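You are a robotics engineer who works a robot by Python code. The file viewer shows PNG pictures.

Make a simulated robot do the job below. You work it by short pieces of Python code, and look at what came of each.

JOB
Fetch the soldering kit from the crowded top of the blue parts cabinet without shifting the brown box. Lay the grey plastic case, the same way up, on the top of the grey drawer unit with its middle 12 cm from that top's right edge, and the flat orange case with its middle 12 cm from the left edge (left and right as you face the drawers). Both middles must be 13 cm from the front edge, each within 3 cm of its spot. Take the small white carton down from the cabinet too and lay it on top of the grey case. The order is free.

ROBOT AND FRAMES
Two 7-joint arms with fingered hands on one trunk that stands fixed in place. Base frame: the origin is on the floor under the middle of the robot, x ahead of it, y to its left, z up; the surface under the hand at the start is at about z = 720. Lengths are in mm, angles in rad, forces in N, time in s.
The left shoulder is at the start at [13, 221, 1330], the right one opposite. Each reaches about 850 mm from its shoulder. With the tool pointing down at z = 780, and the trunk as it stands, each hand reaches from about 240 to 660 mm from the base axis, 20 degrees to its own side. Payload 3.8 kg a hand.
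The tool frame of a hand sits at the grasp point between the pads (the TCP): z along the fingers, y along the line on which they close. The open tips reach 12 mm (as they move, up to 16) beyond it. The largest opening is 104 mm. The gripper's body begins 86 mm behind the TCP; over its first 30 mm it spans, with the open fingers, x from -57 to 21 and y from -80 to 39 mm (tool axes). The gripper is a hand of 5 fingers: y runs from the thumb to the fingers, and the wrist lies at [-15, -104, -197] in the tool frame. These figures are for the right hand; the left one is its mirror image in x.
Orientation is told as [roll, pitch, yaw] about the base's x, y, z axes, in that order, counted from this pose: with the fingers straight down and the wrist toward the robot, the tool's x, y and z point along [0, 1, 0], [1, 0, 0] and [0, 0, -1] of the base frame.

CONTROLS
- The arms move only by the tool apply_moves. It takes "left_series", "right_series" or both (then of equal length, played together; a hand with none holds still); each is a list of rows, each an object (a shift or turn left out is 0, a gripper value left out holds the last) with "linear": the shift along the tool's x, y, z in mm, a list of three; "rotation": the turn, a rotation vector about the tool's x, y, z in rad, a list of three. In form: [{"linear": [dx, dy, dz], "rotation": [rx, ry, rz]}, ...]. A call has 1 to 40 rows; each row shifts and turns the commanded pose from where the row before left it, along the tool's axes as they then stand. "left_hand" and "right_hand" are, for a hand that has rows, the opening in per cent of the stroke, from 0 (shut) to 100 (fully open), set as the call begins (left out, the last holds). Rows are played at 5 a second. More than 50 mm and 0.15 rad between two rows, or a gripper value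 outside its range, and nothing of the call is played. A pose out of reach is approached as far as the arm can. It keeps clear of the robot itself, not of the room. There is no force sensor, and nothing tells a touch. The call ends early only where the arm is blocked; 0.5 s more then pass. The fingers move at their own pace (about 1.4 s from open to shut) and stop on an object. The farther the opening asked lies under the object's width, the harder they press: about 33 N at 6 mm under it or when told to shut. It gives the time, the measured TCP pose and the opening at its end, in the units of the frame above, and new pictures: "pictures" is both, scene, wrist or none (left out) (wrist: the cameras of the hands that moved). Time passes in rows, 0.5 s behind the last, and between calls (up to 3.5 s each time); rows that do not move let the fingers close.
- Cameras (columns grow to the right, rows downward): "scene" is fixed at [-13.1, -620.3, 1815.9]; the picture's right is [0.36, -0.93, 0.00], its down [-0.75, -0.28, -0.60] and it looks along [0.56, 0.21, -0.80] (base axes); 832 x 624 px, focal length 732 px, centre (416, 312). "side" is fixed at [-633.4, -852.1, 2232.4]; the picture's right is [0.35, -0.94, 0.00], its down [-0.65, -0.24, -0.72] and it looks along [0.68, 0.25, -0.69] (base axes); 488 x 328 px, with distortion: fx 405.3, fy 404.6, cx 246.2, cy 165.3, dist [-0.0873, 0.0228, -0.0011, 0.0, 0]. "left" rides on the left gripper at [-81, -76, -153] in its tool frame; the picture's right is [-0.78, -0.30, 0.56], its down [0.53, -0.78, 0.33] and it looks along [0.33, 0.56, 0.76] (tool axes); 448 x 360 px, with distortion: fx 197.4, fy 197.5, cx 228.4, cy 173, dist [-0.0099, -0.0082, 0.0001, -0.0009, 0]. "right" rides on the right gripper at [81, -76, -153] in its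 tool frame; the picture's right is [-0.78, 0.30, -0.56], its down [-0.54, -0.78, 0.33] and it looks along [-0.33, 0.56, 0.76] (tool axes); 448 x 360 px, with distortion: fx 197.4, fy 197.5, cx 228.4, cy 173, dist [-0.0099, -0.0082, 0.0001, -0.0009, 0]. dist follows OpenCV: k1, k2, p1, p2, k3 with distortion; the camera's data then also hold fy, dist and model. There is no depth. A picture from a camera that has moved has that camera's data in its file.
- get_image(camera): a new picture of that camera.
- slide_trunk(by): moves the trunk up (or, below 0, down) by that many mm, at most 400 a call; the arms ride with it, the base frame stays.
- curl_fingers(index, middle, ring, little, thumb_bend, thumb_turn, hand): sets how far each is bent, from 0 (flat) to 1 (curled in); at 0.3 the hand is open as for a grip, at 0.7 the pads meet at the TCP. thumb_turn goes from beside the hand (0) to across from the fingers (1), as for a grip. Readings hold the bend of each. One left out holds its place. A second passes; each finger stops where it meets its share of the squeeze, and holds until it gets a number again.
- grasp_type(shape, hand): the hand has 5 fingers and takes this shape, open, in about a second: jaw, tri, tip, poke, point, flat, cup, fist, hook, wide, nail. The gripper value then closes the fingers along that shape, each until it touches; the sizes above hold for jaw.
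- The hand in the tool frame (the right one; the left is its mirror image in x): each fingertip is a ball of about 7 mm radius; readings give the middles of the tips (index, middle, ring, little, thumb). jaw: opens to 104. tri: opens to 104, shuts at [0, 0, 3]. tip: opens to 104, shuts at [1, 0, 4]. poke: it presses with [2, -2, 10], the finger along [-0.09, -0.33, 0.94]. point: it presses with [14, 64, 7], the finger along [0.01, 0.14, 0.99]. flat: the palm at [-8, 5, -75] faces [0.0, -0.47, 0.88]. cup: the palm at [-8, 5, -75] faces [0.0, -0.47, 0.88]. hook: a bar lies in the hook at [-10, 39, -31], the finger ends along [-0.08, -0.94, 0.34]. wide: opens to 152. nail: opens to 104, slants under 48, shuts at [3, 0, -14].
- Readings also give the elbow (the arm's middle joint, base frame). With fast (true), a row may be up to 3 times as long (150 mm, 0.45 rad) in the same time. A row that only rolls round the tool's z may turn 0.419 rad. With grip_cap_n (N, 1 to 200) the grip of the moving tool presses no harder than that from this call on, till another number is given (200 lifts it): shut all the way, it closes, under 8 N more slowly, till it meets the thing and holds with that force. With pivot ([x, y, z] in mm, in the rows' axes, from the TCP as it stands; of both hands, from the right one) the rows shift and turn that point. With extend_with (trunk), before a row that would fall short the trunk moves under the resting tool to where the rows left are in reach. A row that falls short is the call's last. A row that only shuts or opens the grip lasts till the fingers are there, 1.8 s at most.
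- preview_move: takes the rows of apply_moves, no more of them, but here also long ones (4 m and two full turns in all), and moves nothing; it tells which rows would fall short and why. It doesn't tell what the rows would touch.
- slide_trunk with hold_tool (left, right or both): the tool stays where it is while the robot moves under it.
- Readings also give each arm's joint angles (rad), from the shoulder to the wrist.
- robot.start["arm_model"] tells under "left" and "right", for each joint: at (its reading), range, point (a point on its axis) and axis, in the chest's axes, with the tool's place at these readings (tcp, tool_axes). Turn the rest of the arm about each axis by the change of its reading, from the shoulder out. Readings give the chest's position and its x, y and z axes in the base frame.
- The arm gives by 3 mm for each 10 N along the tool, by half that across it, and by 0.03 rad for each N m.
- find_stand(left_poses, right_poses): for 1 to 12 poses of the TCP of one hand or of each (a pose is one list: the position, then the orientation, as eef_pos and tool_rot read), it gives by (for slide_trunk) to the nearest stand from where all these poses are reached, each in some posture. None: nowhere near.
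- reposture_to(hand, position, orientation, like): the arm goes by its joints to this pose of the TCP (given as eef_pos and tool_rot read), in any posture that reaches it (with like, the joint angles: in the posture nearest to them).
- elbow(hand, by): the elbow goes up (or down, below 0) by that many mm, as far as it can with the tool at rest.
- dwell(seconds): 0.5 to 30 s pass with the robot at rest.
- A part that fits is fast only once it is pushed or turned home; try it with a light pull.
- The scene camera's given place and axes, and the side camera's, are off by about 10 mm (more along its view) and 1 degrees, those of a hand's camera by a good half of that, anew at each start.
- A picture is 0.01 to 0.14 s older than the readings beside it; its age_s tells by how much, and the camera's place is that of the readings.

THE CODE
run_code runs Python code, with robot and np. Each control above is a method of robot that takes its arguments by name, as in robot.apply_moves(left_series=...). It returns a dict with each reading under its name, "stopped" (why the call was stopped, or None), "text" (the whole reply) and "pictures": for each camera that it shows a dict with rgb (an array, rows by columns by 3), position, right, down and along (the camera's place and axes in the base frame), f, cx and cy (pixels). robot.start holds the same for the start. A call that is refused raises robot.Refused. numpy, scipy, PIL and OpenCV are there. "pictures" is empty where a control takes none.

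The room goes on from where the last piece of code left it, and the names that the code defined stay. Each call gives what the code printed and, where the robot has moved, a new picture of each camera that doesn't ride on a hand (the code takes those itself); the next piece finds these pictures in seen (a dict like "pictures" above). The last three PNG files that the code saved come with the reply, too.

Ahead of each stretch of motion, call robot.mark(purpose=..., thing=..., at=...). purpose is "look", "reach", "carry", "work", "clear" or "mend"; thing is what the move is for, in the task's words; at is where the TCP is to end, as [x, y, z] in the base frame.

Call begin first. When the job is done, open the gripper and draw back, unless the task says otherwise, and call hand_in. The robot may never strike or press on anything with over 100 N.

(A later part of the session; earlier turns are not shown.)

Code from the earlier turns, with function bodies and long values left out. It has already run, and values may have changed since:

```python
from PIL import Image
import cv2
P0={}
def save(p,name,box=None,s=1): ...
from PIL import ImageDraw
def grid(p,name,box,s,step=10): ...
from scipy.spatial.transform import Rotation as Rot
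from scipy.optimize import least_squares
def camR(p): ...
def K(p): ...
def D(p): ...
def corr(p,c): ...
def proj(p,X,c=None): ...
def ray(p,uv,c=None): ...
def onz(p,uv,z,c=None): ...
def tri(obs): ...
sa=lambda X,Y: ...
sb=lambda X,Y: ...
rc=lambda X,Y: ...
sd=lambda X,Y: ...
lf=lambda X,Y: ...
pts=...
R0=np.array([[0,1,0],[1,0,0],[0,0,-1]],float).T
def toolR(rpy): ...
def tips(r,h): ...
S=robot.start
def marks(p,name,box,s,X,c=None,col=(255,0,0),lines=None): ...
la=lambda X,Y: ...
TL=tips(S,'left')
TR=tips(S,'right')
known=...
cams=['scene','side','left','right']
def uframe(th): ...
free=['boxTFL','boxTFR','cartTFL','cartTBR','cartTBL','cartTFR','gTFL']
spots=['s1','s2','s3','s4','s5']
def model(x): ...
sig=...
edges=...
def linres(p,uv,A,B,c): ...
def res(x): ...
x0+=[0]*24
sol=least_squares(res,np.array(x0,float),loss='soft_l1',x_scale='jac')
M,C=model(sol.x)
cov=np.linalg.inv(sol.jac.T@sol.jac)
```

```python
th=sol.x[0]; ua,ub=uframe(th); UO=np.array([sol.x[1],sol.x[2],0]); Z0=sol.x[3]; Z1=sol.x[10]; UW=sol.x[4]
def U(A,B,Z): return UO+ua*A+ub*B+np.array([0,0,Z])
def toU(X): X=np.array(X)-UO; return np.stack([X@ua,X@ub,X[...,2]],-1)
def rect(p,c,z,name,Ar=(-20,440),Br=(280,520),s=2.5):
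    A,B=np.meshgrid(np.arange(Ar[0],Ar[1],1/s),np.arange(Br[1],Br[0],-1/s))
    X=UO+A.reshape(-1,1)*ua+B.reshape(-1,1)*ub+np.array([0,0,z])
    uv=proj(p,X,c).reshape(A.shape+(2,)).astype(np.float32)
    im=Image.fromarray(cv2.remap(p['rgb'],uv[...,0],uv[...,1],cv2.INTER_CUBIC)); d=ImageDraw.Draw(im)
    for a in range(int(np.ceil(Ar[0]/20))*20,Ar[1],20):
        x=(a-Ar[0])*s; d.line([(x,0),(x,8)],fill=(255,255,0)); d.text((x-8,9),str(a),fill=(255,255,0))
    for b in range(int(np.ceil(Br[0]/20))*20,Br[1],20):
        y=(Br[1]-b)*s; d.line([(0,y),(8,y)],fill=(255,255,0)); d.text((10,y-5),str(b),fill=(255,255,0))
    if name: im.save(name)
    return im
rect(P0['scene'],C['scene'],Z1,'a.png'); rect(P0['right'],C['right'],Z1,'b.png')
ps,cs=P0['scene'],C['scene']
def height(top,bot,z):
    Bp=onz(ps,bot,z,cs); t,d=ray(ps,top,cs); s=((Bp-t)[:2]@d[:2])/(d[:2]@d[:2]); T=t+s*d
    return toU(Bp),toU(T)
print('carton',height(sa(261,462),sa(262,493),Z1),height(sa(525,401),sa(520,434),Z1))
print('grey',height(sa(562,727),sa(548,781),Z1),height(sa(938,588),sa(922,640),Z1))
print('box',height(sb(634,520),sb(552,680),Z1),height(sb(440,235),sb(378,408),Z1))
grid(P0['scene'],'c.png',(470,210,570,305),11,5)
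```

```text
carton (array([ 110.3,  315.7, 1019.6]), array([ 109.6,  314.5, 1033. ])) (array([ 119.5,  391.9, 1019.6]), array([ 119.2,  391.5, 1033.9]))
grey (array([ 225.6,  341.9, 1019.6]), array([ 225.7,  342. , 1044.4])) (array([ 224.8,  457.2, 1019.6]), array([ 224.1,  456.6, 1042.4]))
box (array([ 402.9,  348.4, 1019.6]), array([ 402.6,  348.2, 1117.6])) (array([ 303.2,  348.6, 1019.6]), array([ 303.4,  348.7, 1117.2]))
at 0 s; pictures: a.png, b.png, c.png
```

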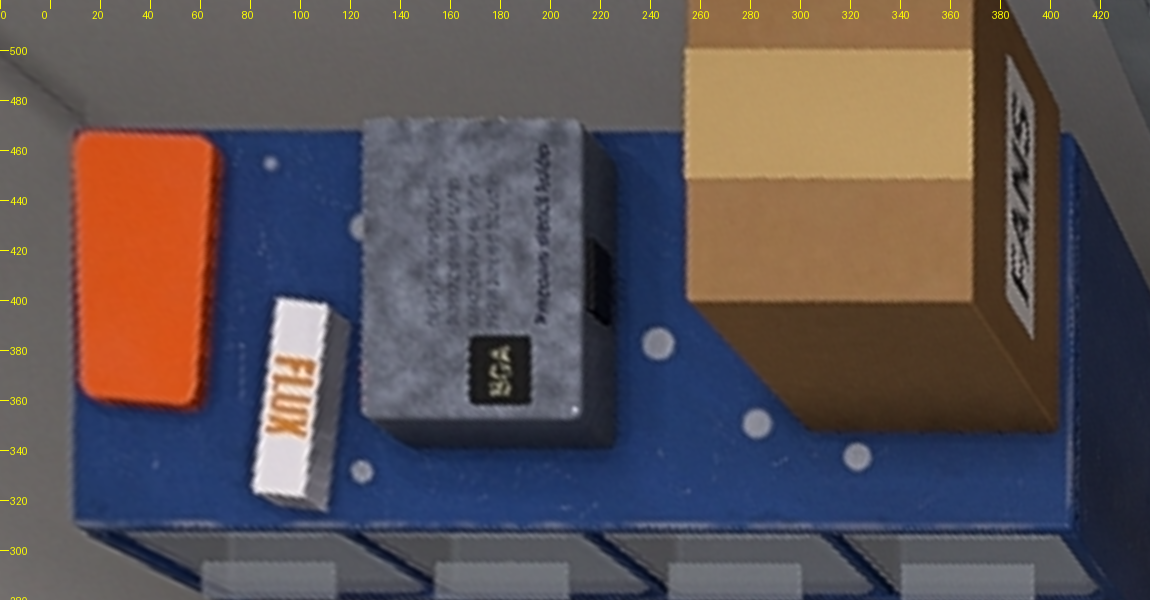

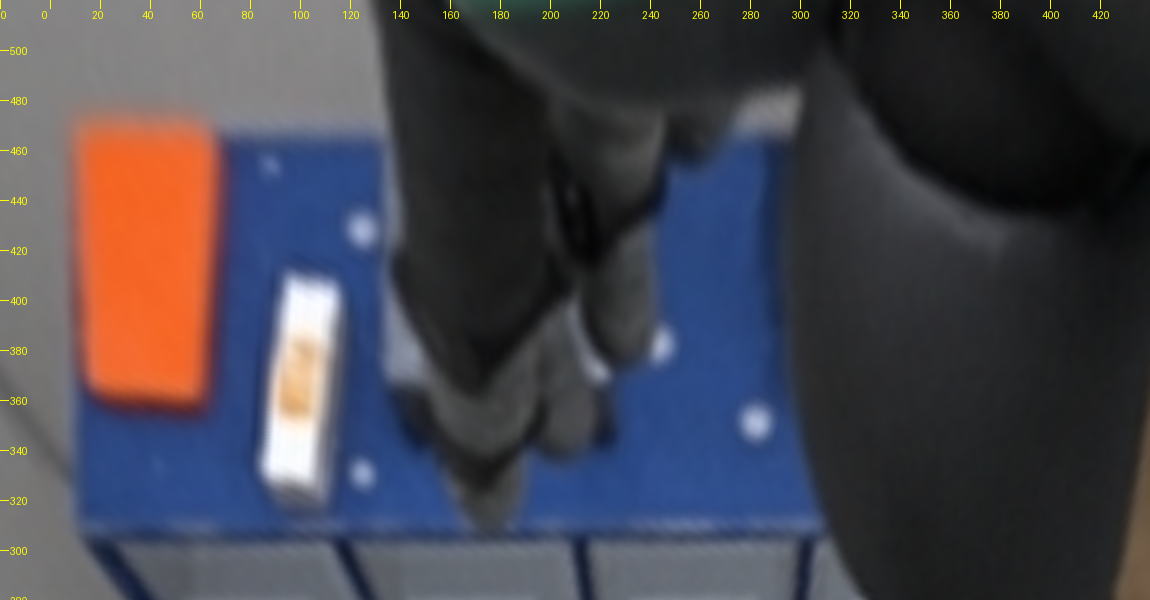

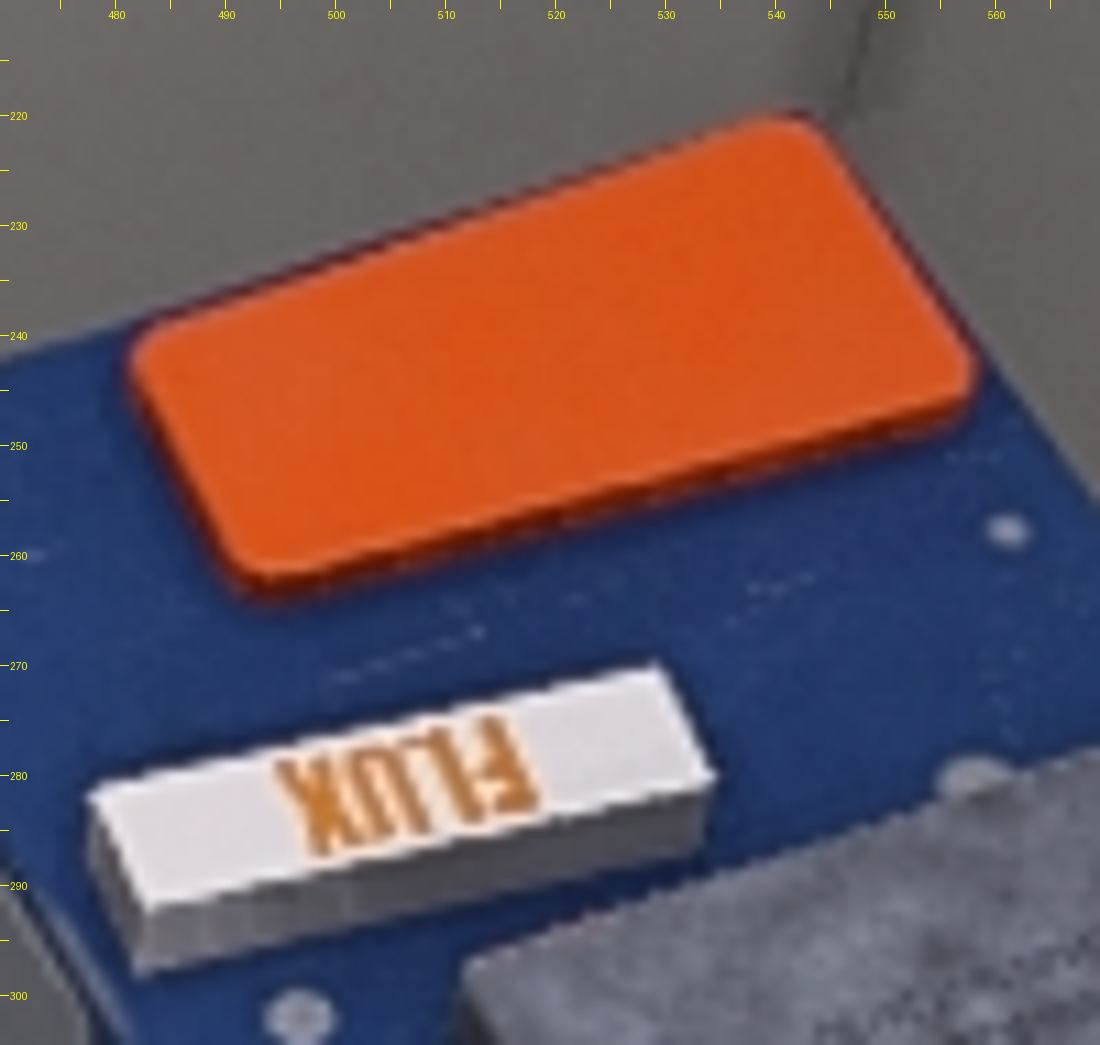

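```python
print('wall corner',toU(onz(P0['left'],la(110,562),0,C['left'])),toU(onz(P0['left'],la(270,568),0,C['left'])),toU(onz(P0['left'],lf(600,715),0,C['left'])),toU(onz(P0['right'],rc(40,400),0,C['right'])))
print('shelf corner',toU(tri([(ps,sb(1064,510),cs),(P0['side'],sd(667,266),C['side'])])))
print('post foot',toU(tri([(P0['right'],rc(800,1020),C['right']),(P0['side'],sd(600,712),C['side'])])))
print('shoulder',toU([13,-221,1330]))
ez=np.array([0,0,1.])
def rpy(R): return Rot.from_matrix(R@R0.T).as_euler('xyz')
def mk(yawdeg,tilt=0,pitch=0):
    # yaw about base z; tilt about tool y (+: wrist toward tool +x); pitch about tool x (+: wrist toward tool -y)
    R=Rot.from_euler('z',yawdeg,degrees=True).as_matrix()@R0
    return R@Rot.from_euler('y',-tilt,degrees=True).as_matrix()@Rot.from_euler('x',-pitch,degrees=True).as_matrix()
def pose(X,R): return [float(v) for v in X]+[float(v) for v in rpy(R)]
WR=np.array([-15,-104,-197.])
def fs(*ps_):
    r=robot.find_stand(right_poses=[pose(*p) for p in ps_]); return r
r=fs((U(182,400,1032),mk(-45))); print(r)
for name,X in [('grey',U(182,400,1032)),('cart',U(104,355,1028)),('orange',U(42,405,1032))]:
    for yaw,t,p in [(-45,0,0),(-45,0,10),(-45,0,20),(45,0,0),(45,15,0),(45,30,0),(45,45,0),(45,60,0),(0,0,0),(-135,-30,0),(-135,-45,0),(-135,-60,0)]:
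        R=mk(yaw,t,p); print(name,yaw,t,p,toU(X+R@WR),round(np.linalg.norm((X+R@WR-[13,-221,1330])[:2])),fs((X,R))['text'][:120].replace('\n',' '))
```

```text
wall corner [-218.4  653.2    0. ] [ -3.3 660.2   0. ] [-216.6 -739.6    0. ] [-224.9  -30.     0. ]
shelf corner [ 518.7  285.2 1367.9]
post foot [543.1 281.5 750.7]
shoulder [ 354.5 -286.4 1330. ]
{'stopped': None, 'text': 'by: -200.0', 'by': -200.0, 'pictures': {}}
grey -45 0 0 [ 196.7  296.  1229. ] 603 by: -200.0
grey -45 0 10 [ 196.6  263.3 1207.9] 572 by: -200.0
grey -45 0 20 [ 196.5  234.9 1181.5] 545 by: -300.0
grey 45 0 0 [ 286.   414.7 1229. ] 704 by: None
grey 45 15 0 [ 285.9  363.2 1226.2] 653 by: None
grey 45 30 0 [ 285.7  314.2 1210.1] 605 by: -200.0
grey 45 45 0 [ 285.6  271.  1181.9] 562 by: -200.0
grey 45 60 0 [ 285.5  236.6 1143.5] 528 by: -200.0
grey 0 0 0 [ 266.   336.8 1229. ] 629 by: None
grey -135 -30 0 [  77.7  288.8 1195.1] 638 by: -300.0
grey -135 -45 0 [  77.6  250.4 1160.7] 604 by: -300.0
grey -135 -60 0 [  77.5  222.2 1117.5] 579 by: -300.0
cart -45 0 0 [ 118.7  251.  1225. ] 587 by: -200.0
cart -45 0 10 [ 118.6  218.3 1203.9] 557 by: -200.0
cart -45 0 20 [ 118.5  189.9 1177.5] 532 by: -200.0
cart 45 0 0 [ 208.   369.7 1225. ] 672 by: None
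cart 45 15 0 [ 207.9  318.2 1222.2] 622 by: -300.0
cart 45 30 0 [ 207.7  269.2 1206.1] 575 by: -200.0
cart 45 45 0 [ 207.6  226.  1177.9] 533 by: -200.0
cart 45 60 0 [ 207.5  191.6 1139.5] 500 by: -100.0
cart 0 0 0 [ 188.   291.8 1225. ] 602 by: -200.0
cart -135 -30 0 [  -0.3  243.8 1191.1] 638 by: -300.0
cart -135 -45 0 [  -0.4  205.4 1156.7] 607 by: -300.0
cart -135 -60 0 [  -0.5  177.2 1113.5] 584 by: -300.0
orange -45 0 0 [  56.7  301.  1229. ] 659 by: None
orange -45 0 10 [  56.6  268.3 1207.9] 630 by: -300.0
orange -45 0 20 [  56.5  239.9 1181.5] 605 by: -300.0
orange 45 0 0 [ 146.   419.7 1229. ] 736 by: None
orange 45 15 0 [ 145.9  368.2 1226.2] 687 by: None
orange 45 30 0 [ 145.7  319.2 1210.1] 641 by: None
orange 45 45 0 [ 145.6  276.  1181.9] 600 by: -300.0
orange 45 60 0 [ 145.5  241.6 1143.5] 568 by: -300.0
orange 0 0 0 [ 126.   341.8 1229. ] 669 by: None
orange -135 -30 0 [ -62.3  293.8 1195.1] 714 by: None
orange -135 -45 0 [ -62.4  255.4 1160.7] 684 by: None
orange -135 -60 0 [ -62.5  227.2 1117.5] 662 by: -400.0
at 0 s; pictures: scene, side
```

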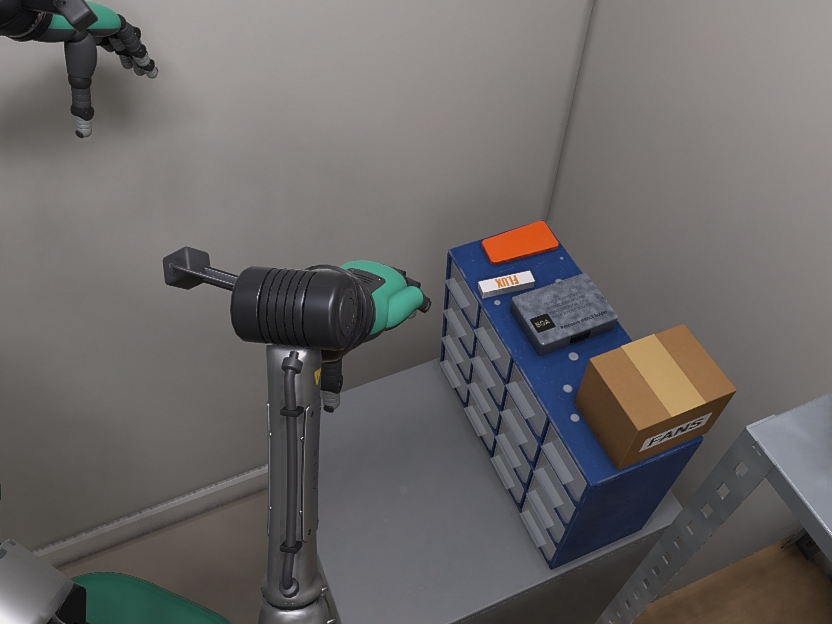

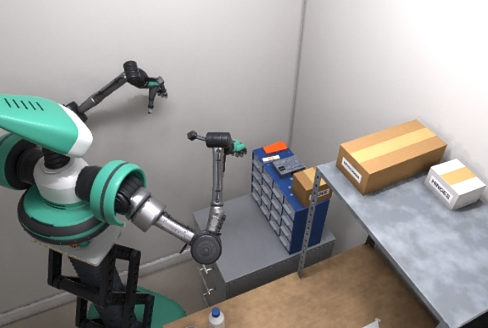

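```python
import time
t0=time.time()
def probe(w,R):
    X=np.array(w,float)-R@WR
    return robot.find_stand(right_poses=[pose(X,R)])['by']
R=mk(0,0,60)
for z in [1330,1200,1100,1000,900,800,700]:
    row=[]
    for x in range(440,800,20):
        row.append(probe([x,-221,z],R))
    print(z,[ (None if v is None else int(v)) for v in row], round(time.time()-t0))
```

```text
1330 [0, 0, 0, 0, -100, -100, -100, -100, -100, None, None, None, None, None, None, None, None, None] 3
1200 [0, 0, 0, -100, -100, -200, -300, -300, -300, -300, -300, None, None, None, None, None, None, None] 6
1100 [0, 0, -100, -100, -200, -200, -200, -300, -300, -400, -400, -400, -400, None, None, None, None, None] 9
1000 [-100, -100, -200, -200, -200, -200, -300, -300, -300, -400, -400, -400, -400, -400, -400, None, None, None] 13
900 [-200, -200, -200, -200, -300, -300, -300, -300, -400, -400, -400, -400, -400, -400, -400, -400, None, None] 16
800 [-200, -300, -300, -300, -300, -300, -300, -400, -400, -400, -400, -400, -400, -400, -400, -400, None, None] 20
700 [-300, -300, -300, -300, -400, -400, -400, -400, -400, -400, -400, -400, -400, -400, -400, None, None, None] 23
at 0 s; pictures: scene, side
```

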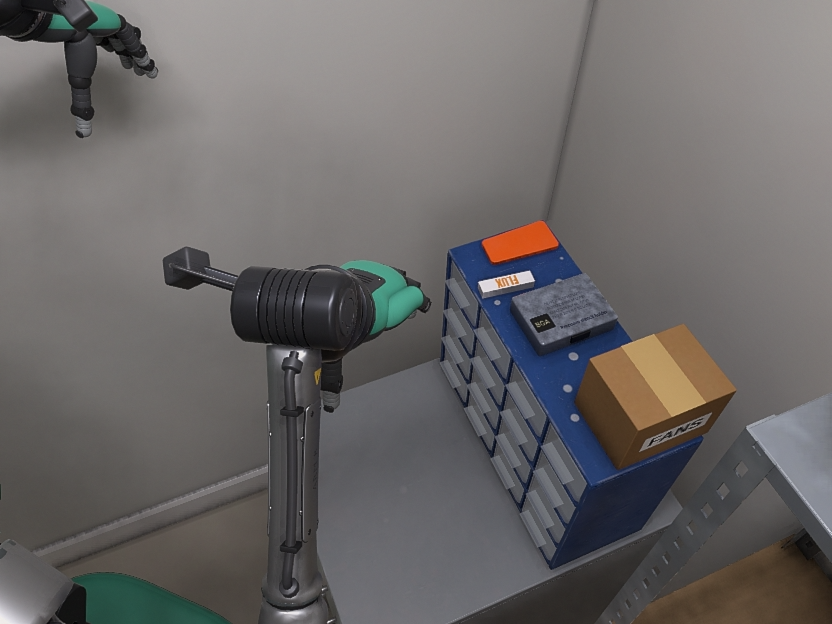

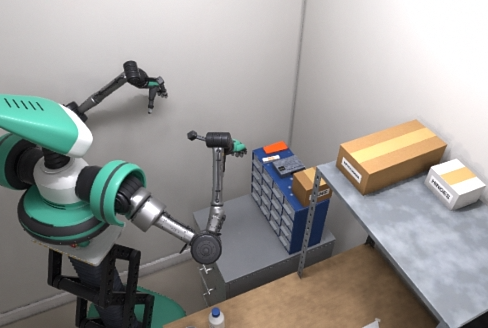

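```python
AM=S['arm_model']
def fk(h,q,chest=None):
    m=AM[h]; R=np.eye(3); t=np.zeros(3); P=[];Ax=[]
    for i in range(7):
        p=np.array(m['point'][i]); a=np.array(m['axis'][i]); a=a/np.linalg.norm(a)
        P.append(R@p+t); Ax.append(R@a)
        Ri=Rot.from_rotvec(a*(q[i]-m['at'][i])).as_matrix()
        t=t+R@(p-Ri@p); R=R@Ri
    X=R@np.array(m['tcp'])+t; TRm=R@np.array(m['tool_axes']).T
    P=np.array(P)
    if chest is not None:
        cp,cR=chest; X=cR@X+cp; TRm=cR@TRm; P=P@cR.T+cp
    return X,TRm,P
def chest_of(r): return np.array(r['chest position']),np.array(r['chest axes']).T
CH0=chest_of(S)
for h in ['left','right']:
    X,Rm,P=fk(h,S[h+'_joint angles'],CH0); print(X,rpy(Rm)*1000);print(toU(P))
for e in [0.035,0.2,0.4,0.6,0.8,1.0,1.5]:
    q=list(S['right_joint angles']); q[3]=e; X,Rm,P=fk('right',q); print(e,np.linalg.norm(P[5]-P[1]))
def rows_to(X0,Ra,X1,Rb,n):
    out=[];rv=Rot.from_matrix(Ra.T@Rb).as_rotvec(); Rc=Ra
    for i in range(n):
        out.append({'linear':(Rc.T@(X1-X0)/n).tolist(),'rotation':(rv/n).tolist()}); Rc=Rc@Rot.from_rotvec(rv/n).as_matrix()
    return out
Xs=np.array(S['right_eef_pos']);Rs=toolR(S['right_tool_rot'])
for name,X in [('grey',U(182,400,1032)),('cart',U(104,355,1028)),('orange',U(42,405,1032))]:
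    for yaw,t,p in [(-45,0,0),(-45,0,10),(-45,0,20),(45,30,0),(45,45,0),(45,60,0)]:
        R=mk(yaw,t,p); r=robot.preview_move(right_series=rows_to(Xs,Rs,X,R,1)); print(name,yaw,t,p,round(np.linalg.norm(X+R@WR-[13,-221,1330])),r['text'][:400])
```

```text
[ 510.2  -45.9 1297.5] [-1.   0.9  1.4]
[[  90.6 -550.5 1329.9]
 [  41.6 -599.2 1329.9]
 [ -23.4 -542.  1316.8]
 [-161.9 -389.2 1304.1]
 [-144.  -298.  1361.2]
 [ -57.4 -141.9 1494.9]
 [ -80.7 -118.4 1450.9]]
[ 331.7 -425.3 1245.7] [1.  0.6 0.7]
[[ 306.2 -336.  1330. ]
 [ 355.1 -287.4 1330. ]
 [ 413.9 -239.3 1286.1]
 [ 543.6 -103.6 1200.1]
 [ 492.4  -45.4 1276.6]
 [ 359.1   20.4 1443. ]
 [ 335.7   43.8 1399. ]]
0.035 621.0018960508978
0.2 622.8794403378815
0.4 619.4944469958741
0.6 609.9405820451657
0.8 594.314309703266
1.0 572.7735503729451
1.5 494.61960490180115
grey -45 0 0 612 every row is in reach
right fingertips at the last pose, as now bent (base frame): [[666.0, -618.0, 1029.0], [655.0, -631.0, 1028.0], [643.0, -643.0, 1032.0], [631.0, -652.0, 1051.0], [579.0, -540.0, 1030.0]]
grey -45 0 10 585 every row is in reach
right fingertips at the last pose, as now bent (base frame): [[666.0, -618.0, 1039.0], [655.0, -631.0, 1038.0], [642.0, -642.0, 1042.0], [628.0, -649.0, 1061.0], [580.0, -541.0, 1020.0]]
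grey -45 0 20 565 every row is in reach
right fingertips at the last pose, as now bent (base frame): [[664.0, -616.0, 1049.0], [653.0, -629.0, 1049.0], [640.0, -641.0, 1052.0], [624.0, -645.0, 1070.0], [582.0, -543.0, 1010.0]]
grey 45 30 0 616 every row is in reach
right fingertips at the last pose, as now bent (base frame): [[659.0, -538.0, 1027.0], [671.0, -548.0, 1034.0], [680.0, -557.0, 1046.0], [681.0, -561.0, 1070.0], [580.0, -624.0, 1031.0]]
grey 45 45 0 581 every row is in reach
right fingertips at the last pose, as now bent (base frame): [[660.0, -539.0, 1026.0], [670.0, -547.0, 1037.0], [677.0, -554.0, 1052.0], [673.0, -553.0, 1076.0], [580.0, -624.0, 1031.0]]
grey 45 60 0 560 every row is in reach
right fingertips at the last pose, as now bent (base frame): [[662.0, -540.0, 1025.0], [669.0, -546.0, 1040.0], [672.0, -550.0, 1056.0], [665.0, -545.0, 1079.0], [580.0, -625.0, 1031.0]]
cart -45 0 0 596 every row is in reach
right fingertips at the last pose, as now bent (base frame): [[689.0, -531.0, 1025.0], [678.0, -544.0, 1024.0], [666.0, -556.0, 1028.0], [654.0, -565.0, 1047.0], [602.0, -453.0, 1026.0]]
cart -45 0 10 571 every row is in reach
right fingertips at the last pose, as now bent (base frame): [[689.0, -531.0, 1035.0], [678.0, -544.0, 1034.0], [665.0, -555.0, 1038.0], [651.0, -562.0, 1057.0], [603.0, -454.0, 1016.0]]
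cart -45 0 20 553 every row is in reach
right fingertips at the last pose, as now bent (base frame): [[687.0, -529.0, 1045.0], [676.0, -542.0, 1045.0], [663.0, -554.0, 1048.0], [647.0, -558.0, 1066.0], [605.0, -456.0, 1006.0]]
cart 45 30 0 588 every row is in reach
right fingertips at the last pose, as now bent (base frame): [[682.0, -451.0, 1023.0], [694.0, -461.0, 1030.0], [703.0, -470.0, 1042.0], [704.0, -474.0, 1066.0], [603.0, -537.0, 1027.0]]
cart 45 45 0 554 every row is in reach
right fingertips at the last pose, as now bent (base frame): [[683.0, -452.0, 1022.0], [693.0, -460.0, 1033.0], [700.0, -467.0, 1048.0], [696.0, -466.0, 1072.0], [603.0, -537.0, 1027.0]]
cart 45 60 0 535 every row is in reach
right fingertips at the last pose, as now bent (base frame): [[684.0, -453.0, 1021.0], [692.0, -459.0, 1036.0], [695.0, -463.0, 1052.0], [688.0, -458.0, 1075.0], [603.0, -538.0, 1027.0]]
orange -45 0 0 666 right hand would fall short: row 1 (row 1: the arm is stretched; short by 43.0 mm and 0.07 rad; the last pose is in reach with the trunk moved by -200.0 mm; with extend_with the robot looks for a place from which the rows are in reach)
right fingertips at the last pose, as now bent (base frame): [[768.0, -522.0, 1029.0], [757.0, -535.0, 1028.0], [745.0, -547.0, 1032.0], [733.0, -556.0, 1051.0], [6
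orange -45 0 10 641 right hand would fall short: row 1 (row 1: the arm is stretched; short by 17.0 mm and 0.035 rad; the last pose is in reach with the trunk moved by -100.0 mm; with extend_with the robot looks for a place from which the rows are in reach)
right fingertips at the last pose, as now bent (base frame): [[768.0, -522.0, 1039.0], [757.0, -535.0, 1038.0], [744.0, -547.0, 1042.0], [730.0, -553.0, 1061.0], [
orange -45 0 20 623 every row is in reach
right fingertips at the last pose, as now bent (base frame): [[767.0, -521.0, 1049.0], [756.0, -534.0, 1048.0], [743.0, -545.0, 1052.0], [726.0, -549.0, 1069.0], [684.0, -447.0, 1010.0]]
orange 45 30 0 652 right hand would fall short: row 1 (row 1: the arm is stretched; short by 31.0 mm and 0.07 rad; the last pose is in reach with the trunk moved by -150.0 mm; with extend_with the robot looks for a place from which the rows are in reach)
right fingertips at the last pose, as now bent (base frame): [[761.0, -442.0, 1026.0], [773.0, -452.0, 1034.0], [782.0, -461.0, 1046.0], [783.0, -465.0, 1070.0], [6
orange 45 45 0 618 every row is in reach
right fingertips at the last pose, as now bent (base frame): [[762.0, -443.0, 1026.0], [772.0, -451.0, 1037.0], [779.0, -458.0, 1052.0], [775.0, -457.0, 1076.0], [682.0, -528.0, 1031.0]]
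orange 45 60 0 598 every row is in reach
right fingertips at the last pose, as now bent (base frame): [[764.0, -444.0, 1025.0], [771.0, -450.0, 1040.0], [775.0, -454.0, 1056.0], [767.0, -449.0, 1079.0], [683.0, -529.0, 1031.0]]
at 0 s; pictures: scene, side
```

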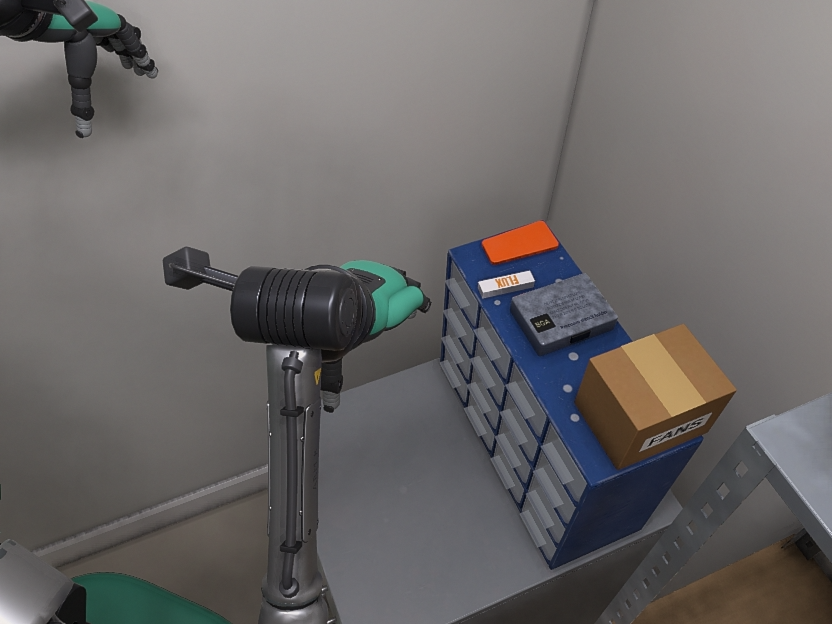

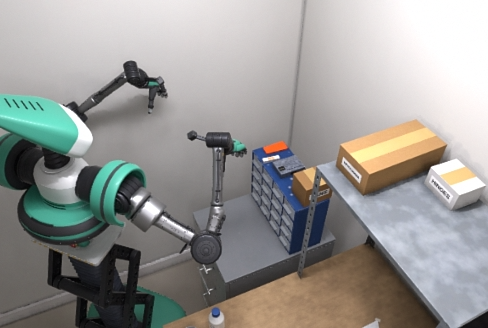

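```python
def onplane(p,uv,P,n,c=None):
    t,d=ray(p,uv,c); return t+d*((np.array(P)-t)@n)/(d@n)
XL=np.array(S['left_eef_pos']);RL=toolR(S['left_tool_rot'])
f7=lambda X,Y:(50+X/7-.5,20+Y/7-.5)
for n,xy,xx in [('idx mcp',(500,70),-10),('idx pip',(605,235),-8),('idx dip',(670,320),-7),('idx tip',(714,370),-6),('th base',(215,120),0),('th mcp',(208,430),0),('th ip',(225,645),0),('th tip',(240,780),0)]:
    print(n,RL.T@(onplane(ps,f7(*xy),XL+RL[:,0]*xx,RL[:,0],cs)-XL))
def chain(X0,Ra,wps):
    rows=[]
    for X,R in wps: rows+=rows_to(X0,Ra,X,R,1); X0,Ra=X,R
    return rows
for R in [mk(-45,-5,2),mk(45,35)]:
    r=robot.preview_move(right_series=chain(Xs,Rs,[(U(178,400,1100),R),(U(178,400,1032),R),(U(178,400,1070),R),(U(250,170,1060),R),(U(294,130,733),R),(U(294,130,850),R)]))
    print(r)
```

```text
idx mcp [-10.   31.6 -69.1]
idx pip [ -8.   43.6 -32.7]
idx dip [ -7.   52.5 -11.2]
idx tip [-6.  59.6  3.2]
th base [  0.  -15.6 -85.6]
th mcp [  0.  -38.8 -47.5]
th ip [ -0.  -51.8 -17.4]
th tip [  0.  -59.4   2.8]
{'stopped': None, 'text': 'every row is in reach\nright fingertips at the last pose, as now bent (base frame): [[395.0, -508.0, 850.0], [384.0, -520.0, 848.0], [372.0, -532.0, 850.0], [358.0, -542.0, 868.0], [309.0, -429.0, 847.0]]', 'every row is in reach': '', 'right fingertips at the last pose, as now bent (base frame)': [[395.0, -508.0, 850.0], [384.0, -520.0, 848.0], [372.0, -532.0, 850.0], [358.0, -542.0, 868.0], [309.0, -429.0, 847.0]], 'pictures': {}}
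{'stopped': None, 'text': 'every row is in reach\nright fingertips at the last pose, as now bent (base frame): [[389.0, -428.0, 845.0], [400.0, -437.0, 853.0], [408.0, -445.0, 866.0], [408.0, -448.0, 891.0], [309.0, -514.0, 849.0]]', 'every row is in reach': '', 'right fingertips at the last pose, as now bent (base frame)': [[389.0, -428.0, 845.0], [400.0, -437.0, 853.0], [408.0, -445.0, 866.0], [408.0, -448.0, 891.0], [309.0, -514.0, 849.0]], 'pictures': {}}
at 0 s; pictures: scene, side
```

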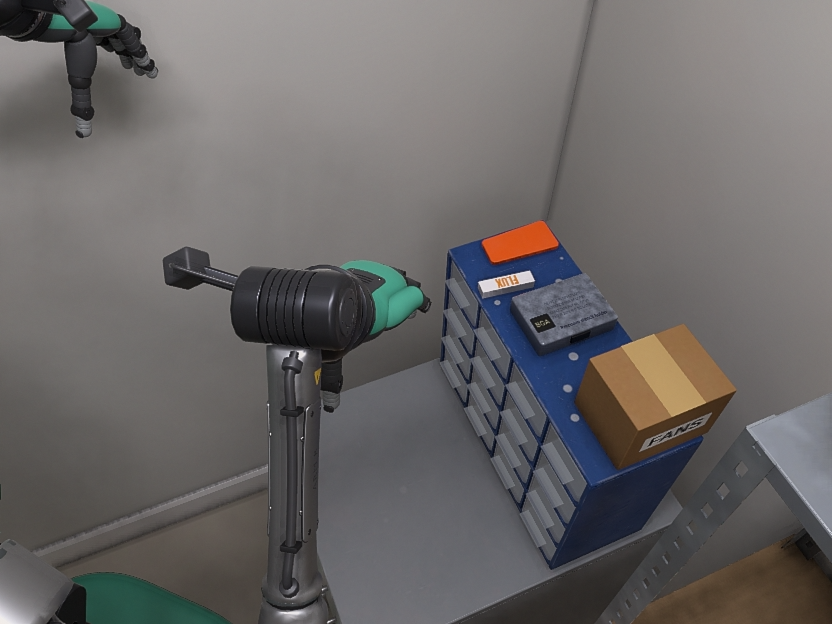

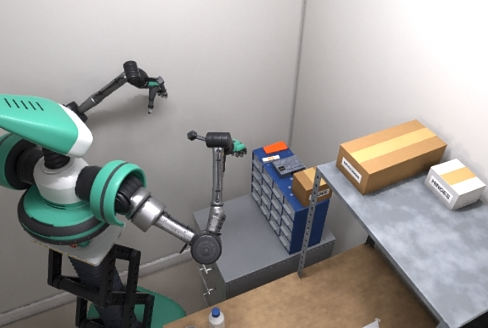

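```python
from scipy.interpolate import PchipInterpolator
from scipy.spatial.transform import Slerp
CMD=[Xs.copy(),Rs.copy()]
LOG=[]
def plan(wps,v=38,w=0.11,start=None,blend=25,nmin=2):
    X0,Ra=start or CMD
    Xw=[np.array(X0,float)]+[np.array(x,float) for x,_ in wps]; Rw=[Ra]+[r for _,r in wps]
    L=[max(np.linalg.norm(Xw[i+1]-Xw[i]),Rot.from_matrix(Rw[i].T@Rw[i+1]).magnitude()*v/w,1e-3) for i in range(len(wps))]
    s=np.r_[0,np.cumsum(L)]; sl=Slerp(s,Rot.from_matrix(Rw)); Xw=np.array(Xw)
    lin=lambda u:np.stack([np.interp(u,s,Xw[:,k]) for k in range(3)],-1)
    def pos(u):
        b=min(blend,u,s[-1]-u); return lin(np.linspace(u-b,u+b,11)).mean(0)
    n=nmin
    while True:
        k=np.arange(n)+0.5; sp=np.minimum(1,np.minimum(k,n-k)/2.5); 
        if s[-1]*sp.max()/sp.sum()<=v: break
        n+=1
    us=np.clip(np.cumsum(sp)/sp.sum()*s[-1],0,s[-1])
    return [(pos(u),sl(u).as_matrix()) for u in us]
def report(r):
    X=np.array(r['right_eef_pos']);R=toolR(r['right_tool_rot'])
    print('t',r['t'],'stopped',r['stopped'],'TCP(U)',toU(X),'err(U)',toU(X)-toU(CMD[0]),'rot err deg',np.degrees(Rot.from_matrix(R@CMD[1].T).as_rotvec()),'w',r['right_gripper_width'],r['right_shape'])
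    print(' bend',r['right_bend'],'elbow(U)',toU(r['right_elbow']),'q',r['right_joint angles'],'chest',r['chest position'])
    print(' tips tool',r['right_fingertips']);print(' tips(U)',toU(tips(r,'right')).round(1).tolist())
def go(path,hand=None,pictures='both',**kw):
    global last
    rows=chain(CMD[0],CMD[1],path)
    pv=robot.preview_move(right_series=rows)
    if 'every row is in reach' not in pv['text']: print(pv['text']); raise Exception('reach')
    a=dict(right_series=rows,pictures=pictures,**kw)
    if hand is not None: a['right_hand']=hand
    r=robot.apply_moves(**a); CMD[0],CMD[1]=path[-1][0].copy(),path[-1][1].copy(); last=r; LOG.append(r); report(r); return r
RG=mk(np.degrees(th),-5,3)
hov=U(178,400,1090)
path=plan([(U(200,320,1150),RG),(hov,RG)],blend=60); print(len(path))
robot.mark(purpose='reach',thing='grey plastic case',at=U(178,400,1033).tolist())
r=robot.grasp_type(shape='wide',hand='right'); report(r)
r=go(path,hand=92)
H1=r
save(r['pictures']['right'],'a.png',s=2.5)
```

```text
13
t 0.9 stopped None TCP(U) [ 274.6   85.4 1245.5] err(U) [ 0.1 -0.   0.1] rot err deg [0. 0. 0.] w 151.3 wide
 bend [0.14, 0.17, 0.14, 0.05, 0.0, 1.0] elbow(U) [ 540.1 -102.1 1200.4] q [-0.155, 1.038, 0.887, 2.229, 1.286, -1.789, 0.223] chest [-28.0, 0.1, 1330.1]
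 tips tool [[5.7, 82.6, -13.8], [-11.0, 82.1, -11.9], [-27.7, 82.5, -15.9], [-44.7, 73.0, -33.2], [-0.3, -82.9, -15.0]]
 tips(U) [[212.4, 140.0, 1259.4], [224.6, 151.4, 1257.5], [236.2, 163.5, 1261.5], [254.9, 168.7, 1278.8], [333.2, 26.8, 1260.4]]
t 4.2 stopped None TCP(U) [ 176.7  396.3 1090.8] err(U) [-1.3 -3.7  0.8] rot err deg [0.3 0.3 0.2] w 140.4 wide
 bend [0.19, 0.2, 0.18, 0.06, 0.0, 1.0] elbow(U) [ 331.7   -0.7 1390.5] q [-1.173, 2.417, 0.304, 0.826, 2.091, -0.539, 0.81] chest [-28.0, 0.4, 1331.5]
 tips tool [[5.9, 77.0, -8.7], [-11.4, 76.0, -8.5], [-27.4, 77.9, -11.0], [-44.5, 73.4, -32.9], [-0.9, -78.3, -9.8]]
 tips(U) [[171.6, 472.8, 1103.4], [188.8, 471.8, 1101.6], [205.0, 473.7, 1102.8], [223.9, 468.3, 1122.9], [178.4, 317.6, 1097.0]]
at 4 s; pictures: scene, side, a.png
```

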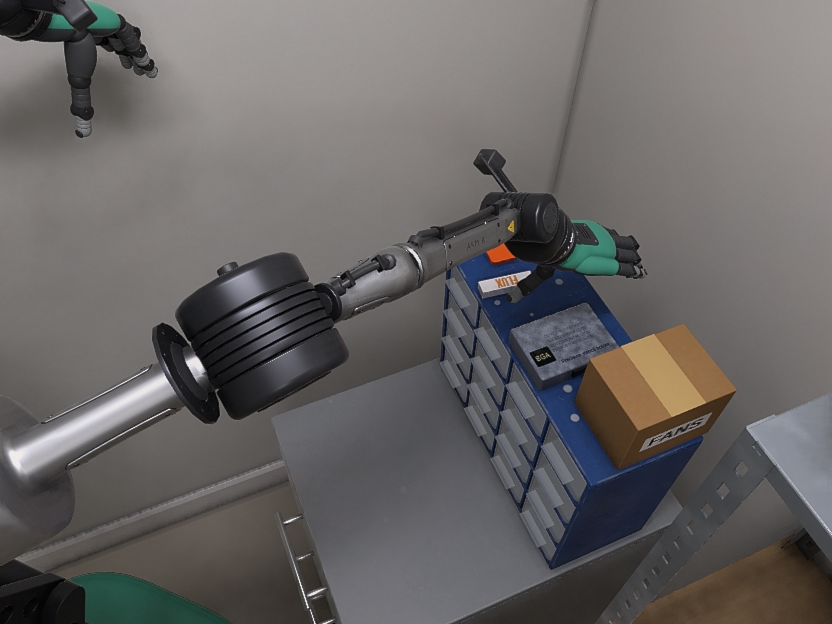

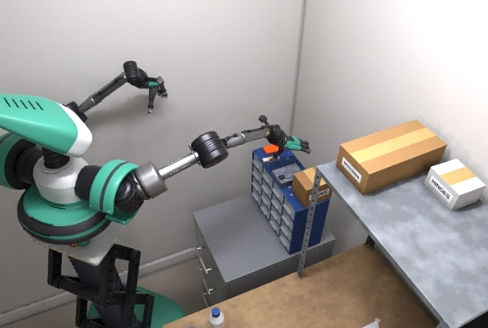

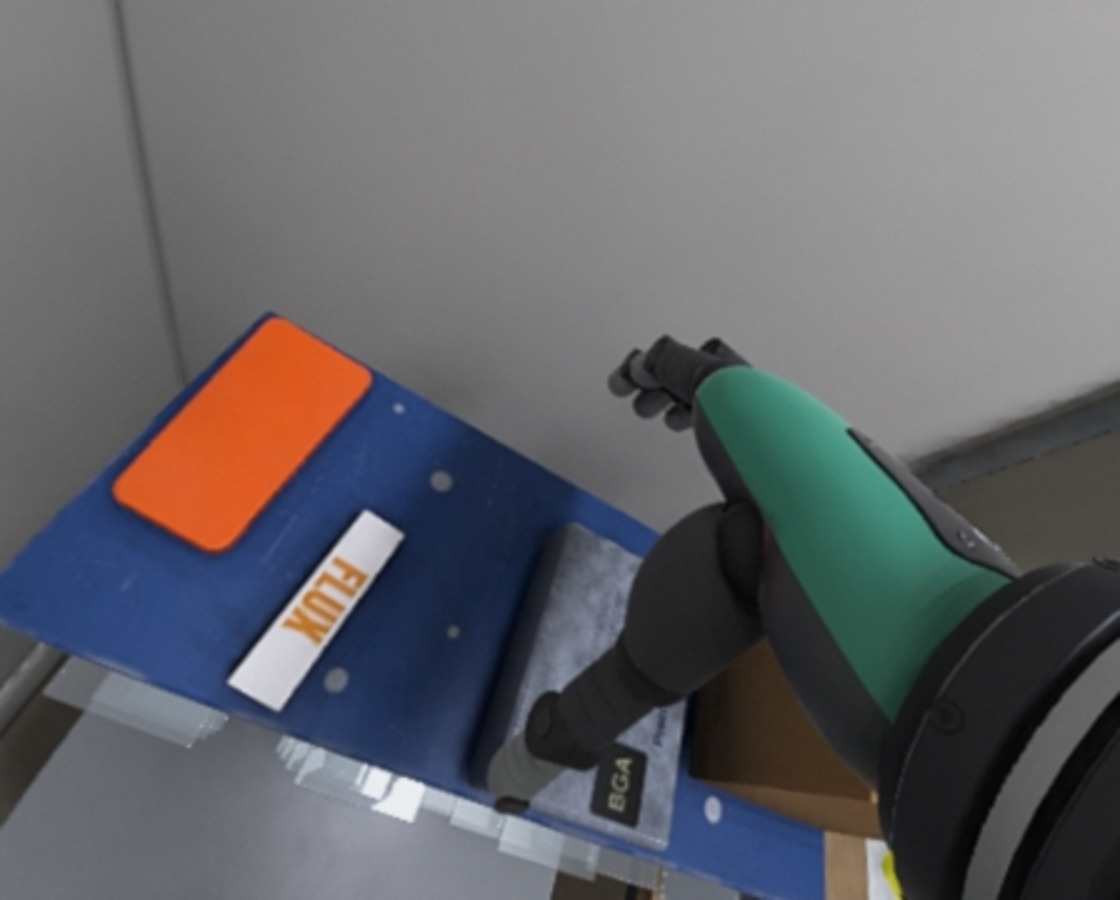

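```python
r=robot.get_image(camera='right'); print(r['text']); W1=r['pictures']['right']
r=robot.get_image(camera='scene'); S1=r['pictures']['scene']
print(H1['text'])
print({k:v for k,v in W1.items() if k!='rgb'},{k:v for k,v in H1['pictures']['right'].items() if k!='rgb'})
def ccam(p,ref,c):
    return c   # corrections are in the camera frame
rect(S1,cs,Z1,'a.png'); rect(W1,C['right'],Z1,'b.png')
grid(S1,'c.png',(470,210,670,410),5.5)
```

```text
taken
t: 4.2
left_eef_pos: [511.9, -44.5, 1297.8]
left_tool_rot: [-0.001, 0.0, 0.0]
left_gripper_width: 103.6
left_shape: jaw
left_bend: [0.3, 0.3, 0.3, 0.3, 0.3, 0.97]
left_fingertips: [[-6.3, 57.4, 2.6], [11.6, 59.9, 4.4], [27.4, 60.0, 0.3], [42.6, 57.1, -19.3], [0.1, -59.3, 2.2]]
left_joint angles: [1.424, 0.068, -0.895, 1.494, 0.656, -1.92, 0.962]
left_elbow: [304.0, 215.4, 1305.1]
right_eef_pos: [622.5, -576.2, 1090.8]
right_tool_rot: [0.087, -0.044, -0.783]
right_gripper_width: 140.4
right_shape: wide
right_bend: [0.19, 0.2, 0.18, 0.06, 0.0, 1.0]
right_fingertips: [[5.9, 77.0, -8.7], [-11.4, 76.0, -8.5], [-27.4, 77.9, -11.0], [-44.5, 73.4, -32.9], [-0.9, -78.3, -9.8]]
right_joint angles: [-1.173, 2.417, 0.304, 0.826, 2.091, -0.539, 0.81]
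right_elbow: [231.7, -406.3, 1390.5]
right joints allow a turn about the tool's z of: [0.0, -0.175]
trunk travel left (down, up): [-400.0, 56.0]
chest position: [-28.0, 0.4, 1331.5]
chest axes: [[1.0, 0.0, -0.0091], [0.0, 1.0, -0.0002], [0.0091, 0.0002, 1.0]]
{'position': array([ 612.5, -469.7, 1246.4]), 'right': array([-0.4, -0.8,  0.5]), 'down': array([-0.9,  0.2, -0.4]), 'along': array([ 0.2, -0.6, -0.8]), 'f': 197.4, 'cx': 228.4, 'cy': 173.0, 'fy': 197.5, 'dist': array([-0., -0.,  0., -0.,  0.]), 'model': 'radial', 'age_s': 0.023} {'position': array([ 612.5, -469.7, 1246.4]), 'right': array([-0.4, -0.8,  0.5]), 'down': array([-0.9,  0.2, -0.4]), 'along': array([ 0.2, -0.6, -0.8]), 'f': 197.4, 'cx': 228.4, 'cy': 173.0, 'fy': 197.5, 'dist': array([-0., -0.,  0., -0.,  0.]), 'model': 'radial', 'age_s': 0.023}
at 4 s; pictures: a.png, b.png, c.png
```

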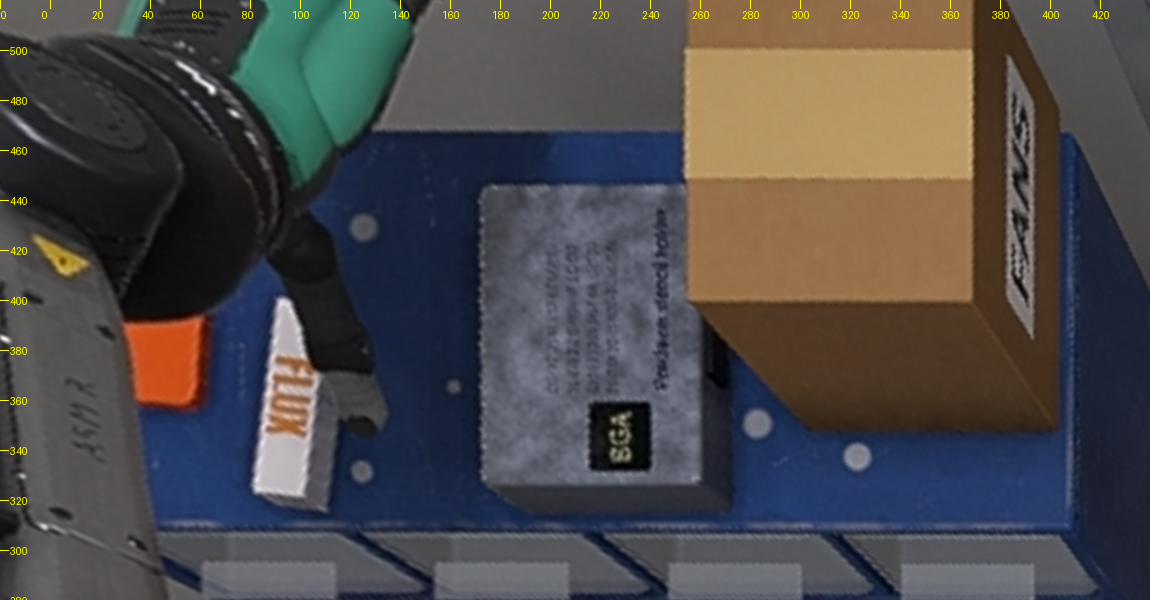

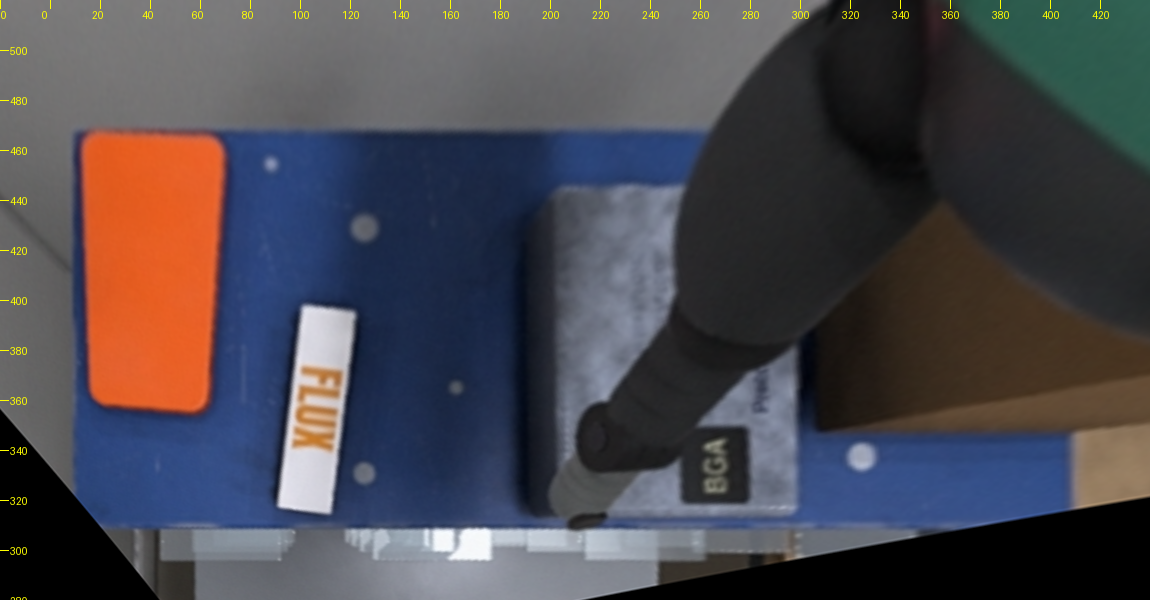

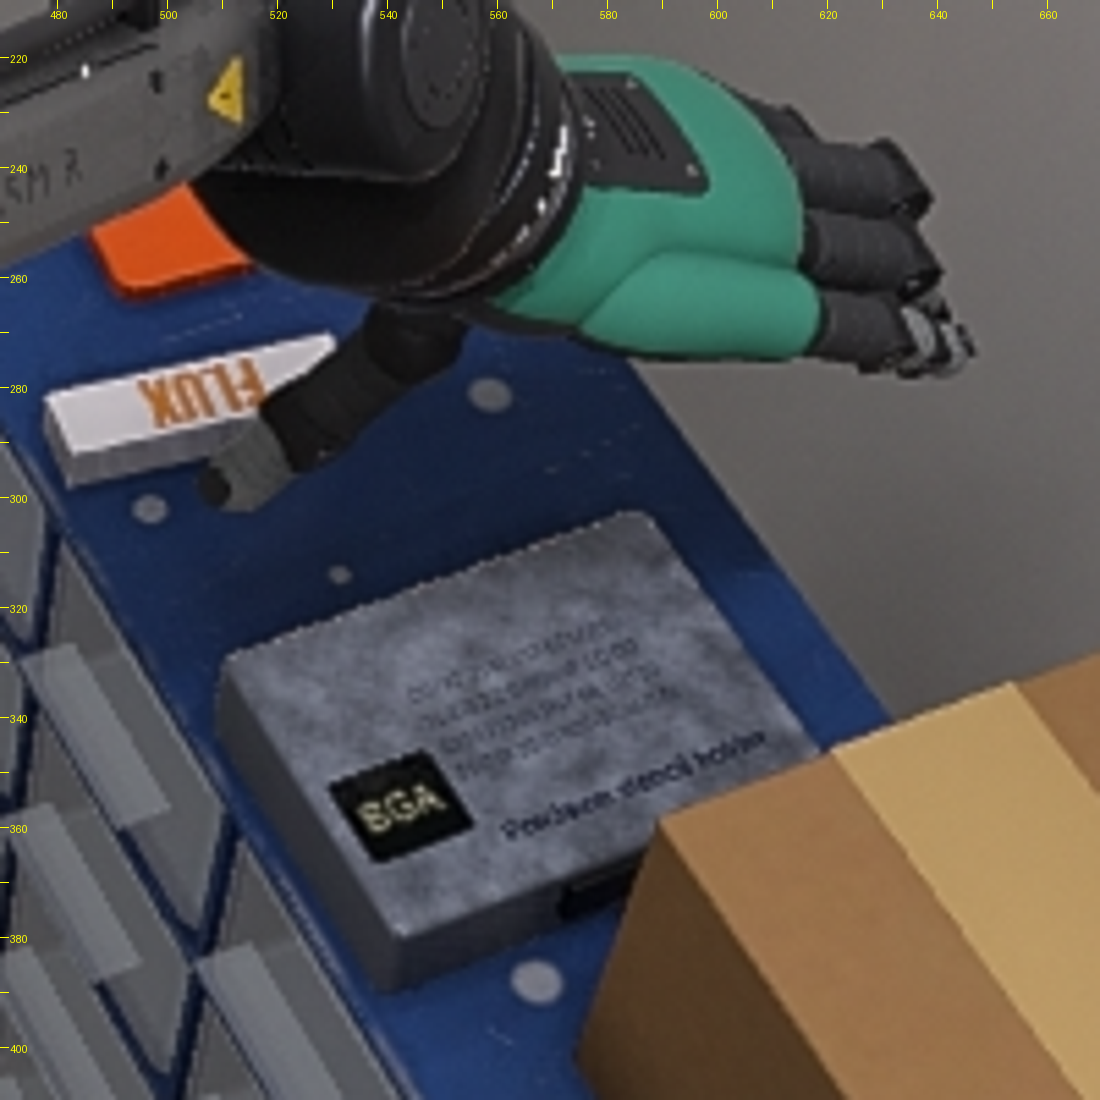

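```python
rng=np.array(AM['right']['range'])
def ik_family(X,R,chest,q0,n=40):
    sols=[]
    rs=np.random.RandomState(0)
    for k in range(n):
        qi=rng[:,0]+rs.rand(7)*(rng[:,1]-rng[:,0]) if k else np.clip(q0,rng[:,0]+1e-3,rng[:,1]-1e-3)
        def f(q):
            Xq,Rq,P=fk('right',q,chest); return np.r_[Xq-X,200*Rot.from_matrix(Rq@R.T).as_rotvec(),0.01*(q-qi)]
        s=least_squares(f,qi,bounds=(rng[:,0],rng[:,1]),max_nfev=60)
        if np.linalg.norm(s.fun[:6])<1: sols.append((s.x,toU(fk('right',s.x,chest)[2][3])))
    return sorted(sols,key=lambda s:s[1][2])
np.set_printoptions(precision=2)
RG=mk(np.degrees(th),-2,3)
for X in [U(224,373,1033),U(293,130,734)]:
    print('--')
    for q,e in ik_family(X,RG,chest_of(last),last['right_joint angles'],25): print(q,e.round())
rect(S1,cs,Z1+24,'a.png',(150,320),(290,460),5); rect(W1,C['right'],Z1+24,'b.png',(150,320),(290,460),5)
print(robot.preview_move(right_series=chain(*CMD,[(U(224,373,1070),RG),(U(224,373,1033),RG),(U(224,373,1070),RG),(U(240,170,1060),RG),(U(293,130,734),RG)]))['text'])
```

```text
--
[ 0.8   0.32  0.59  1.05 -0.26 -1.16  0.1 ] [ 281.  -62. 1158.]
[ 0.7   0.54  0.24  1.05  0.06 -1.18  0.34] [ 339.  -51. 1159.]
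[ 0.68  0.66  0.05  1.05  0.22 -1.17  0.45] [ 366.  -43. 1169.]
[ 0.68  0.7  -0.02  1.05  0.28 -1.16  0.5 ] [ 375.  -40. 1174.]
[1.   0.13 0.99 1.05 2.53 1.06 3.  ] [ 223.  -68. 1188.]
[ 0.7   0.83 -0.24  1.05 -2.7   1.12 -2.53] [ 398.  -32. 1194.]
[1.03 0.11 1.04 1.05 2.49 1.04 2.97] [ 217.  -68. 1194.]
[ 0.72  0.89 -0.36  1.05 -2.62  1.09 -2.47] [ 407.  -28. 1204.]
[ 0.74  0.92 -0.43  1.05  0.56 -1.08  0.7 ] [ 411.  -26. 1211.]
[ 0.78  0.96 -0.53  1.05  0.62 -1.06  0.74] [ 417.  -23. 1220.]
[ 1.19  0.04  1.3   1.05 -0.87 -0.94 -0.3 ] [ 192.  -67. 1227.]
[ 0.82  0.99 -0.63  1.05  0.67 -1.03  0.77] [ 421.  -21. 1229.]
[ 0.92  1.05 -0.84  1.05 -2.37  0.99 -2.31] [ 427.  -16. 1247.]
[ 0.95  1.06 -0.89  1.05  0.79 -0.98  0.85] [ 428.  -15. 1251.]
[ 1.25  1.12 -1.41  1.05 -2.16  0.87 -2.19] [ 430.   -7. 1287.]
[1.6  0.07 1.97 1.05 1.73 0.6  2.62] [ 184.  -49. 1325.]
[1.85 0.25 2.44 1.05 1.11 0.32 2.72] [ 227.  -29. 1384.]
[-1.15  2.28  0.3   1.05  1.67 -0.46  1.12] [ 372.    0. 1385.]
[1.86 0.27 2.47 1.05 1.06 0.31 2.74] [ 230.  -28. 1387.]
[1.89 0.3  2.52 1.05 0.93 0.28 2.8 ] [ 238.  -25. 1391.]
[-1.13  2.33  0.2   1.05 -1.37  0.41 -2.04] [ 361.   -0. 1392.]
[-1.11  2.41  0.07  1.05  1.94 -0.35  1.05] [ 345.   -2. 1399.]
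--
[-0.05 -0.11  0.7   1.42 -0.1  -0.61  0.13] [ 343. -293. 1038.]
[-0.23  0.23  0.3   1.42 -0.13 -0.65  0.72] [ 437. -263. 1051.]
[ 0.44 -0.38  1.42  1.42  0.   -0.59 -0.75] [ 212. -259. 1076.]
[-0.27  0.66 -0.15  1.42 -0.11 -0.7   1.33] [ 505. -190. 1098.]
[-0.27  0.67 -0.16  1.42 -0.11 -0.7   1.34] [ 505. -188. 1100.]
[-0.26  0.68 -0.18  1.42 -0.11 -0.7   1.37] [ 507. -185. 1102.]
[-0.02  1.01 -0.76  1.42 -0.07 -0.73  1.87] [ 511. -109. 1158.]
[ 0.34  1.12 -1.28  1.42 -0.04 -0.74  2.14] [ 492.  -71. 1189.]
[ 1.    1.06 -2.2   1.42  0.01 -0.74  2.54] [ 438.  -26. 1227.]
right hand would fall short: row 5 (row 5: joint 1 at its end (1 is at the shoulder); short by 136.0 mm and 0.0 rad; another posture of the arm reaches the last pose; with extend_with the robot looks for a place from which the rows are in reach)
right fingertips at the last pose, as now bent (base frame): [[409.0, -520.0, 748.0], [397.0, -532.0, 746.0], [386.0, -545.0, 749.0], [370.0, -553.0, 770.0], [295.0, -415.0, 740.0]]
at 4 s; pictures: scene, side, a.png, b.png
```

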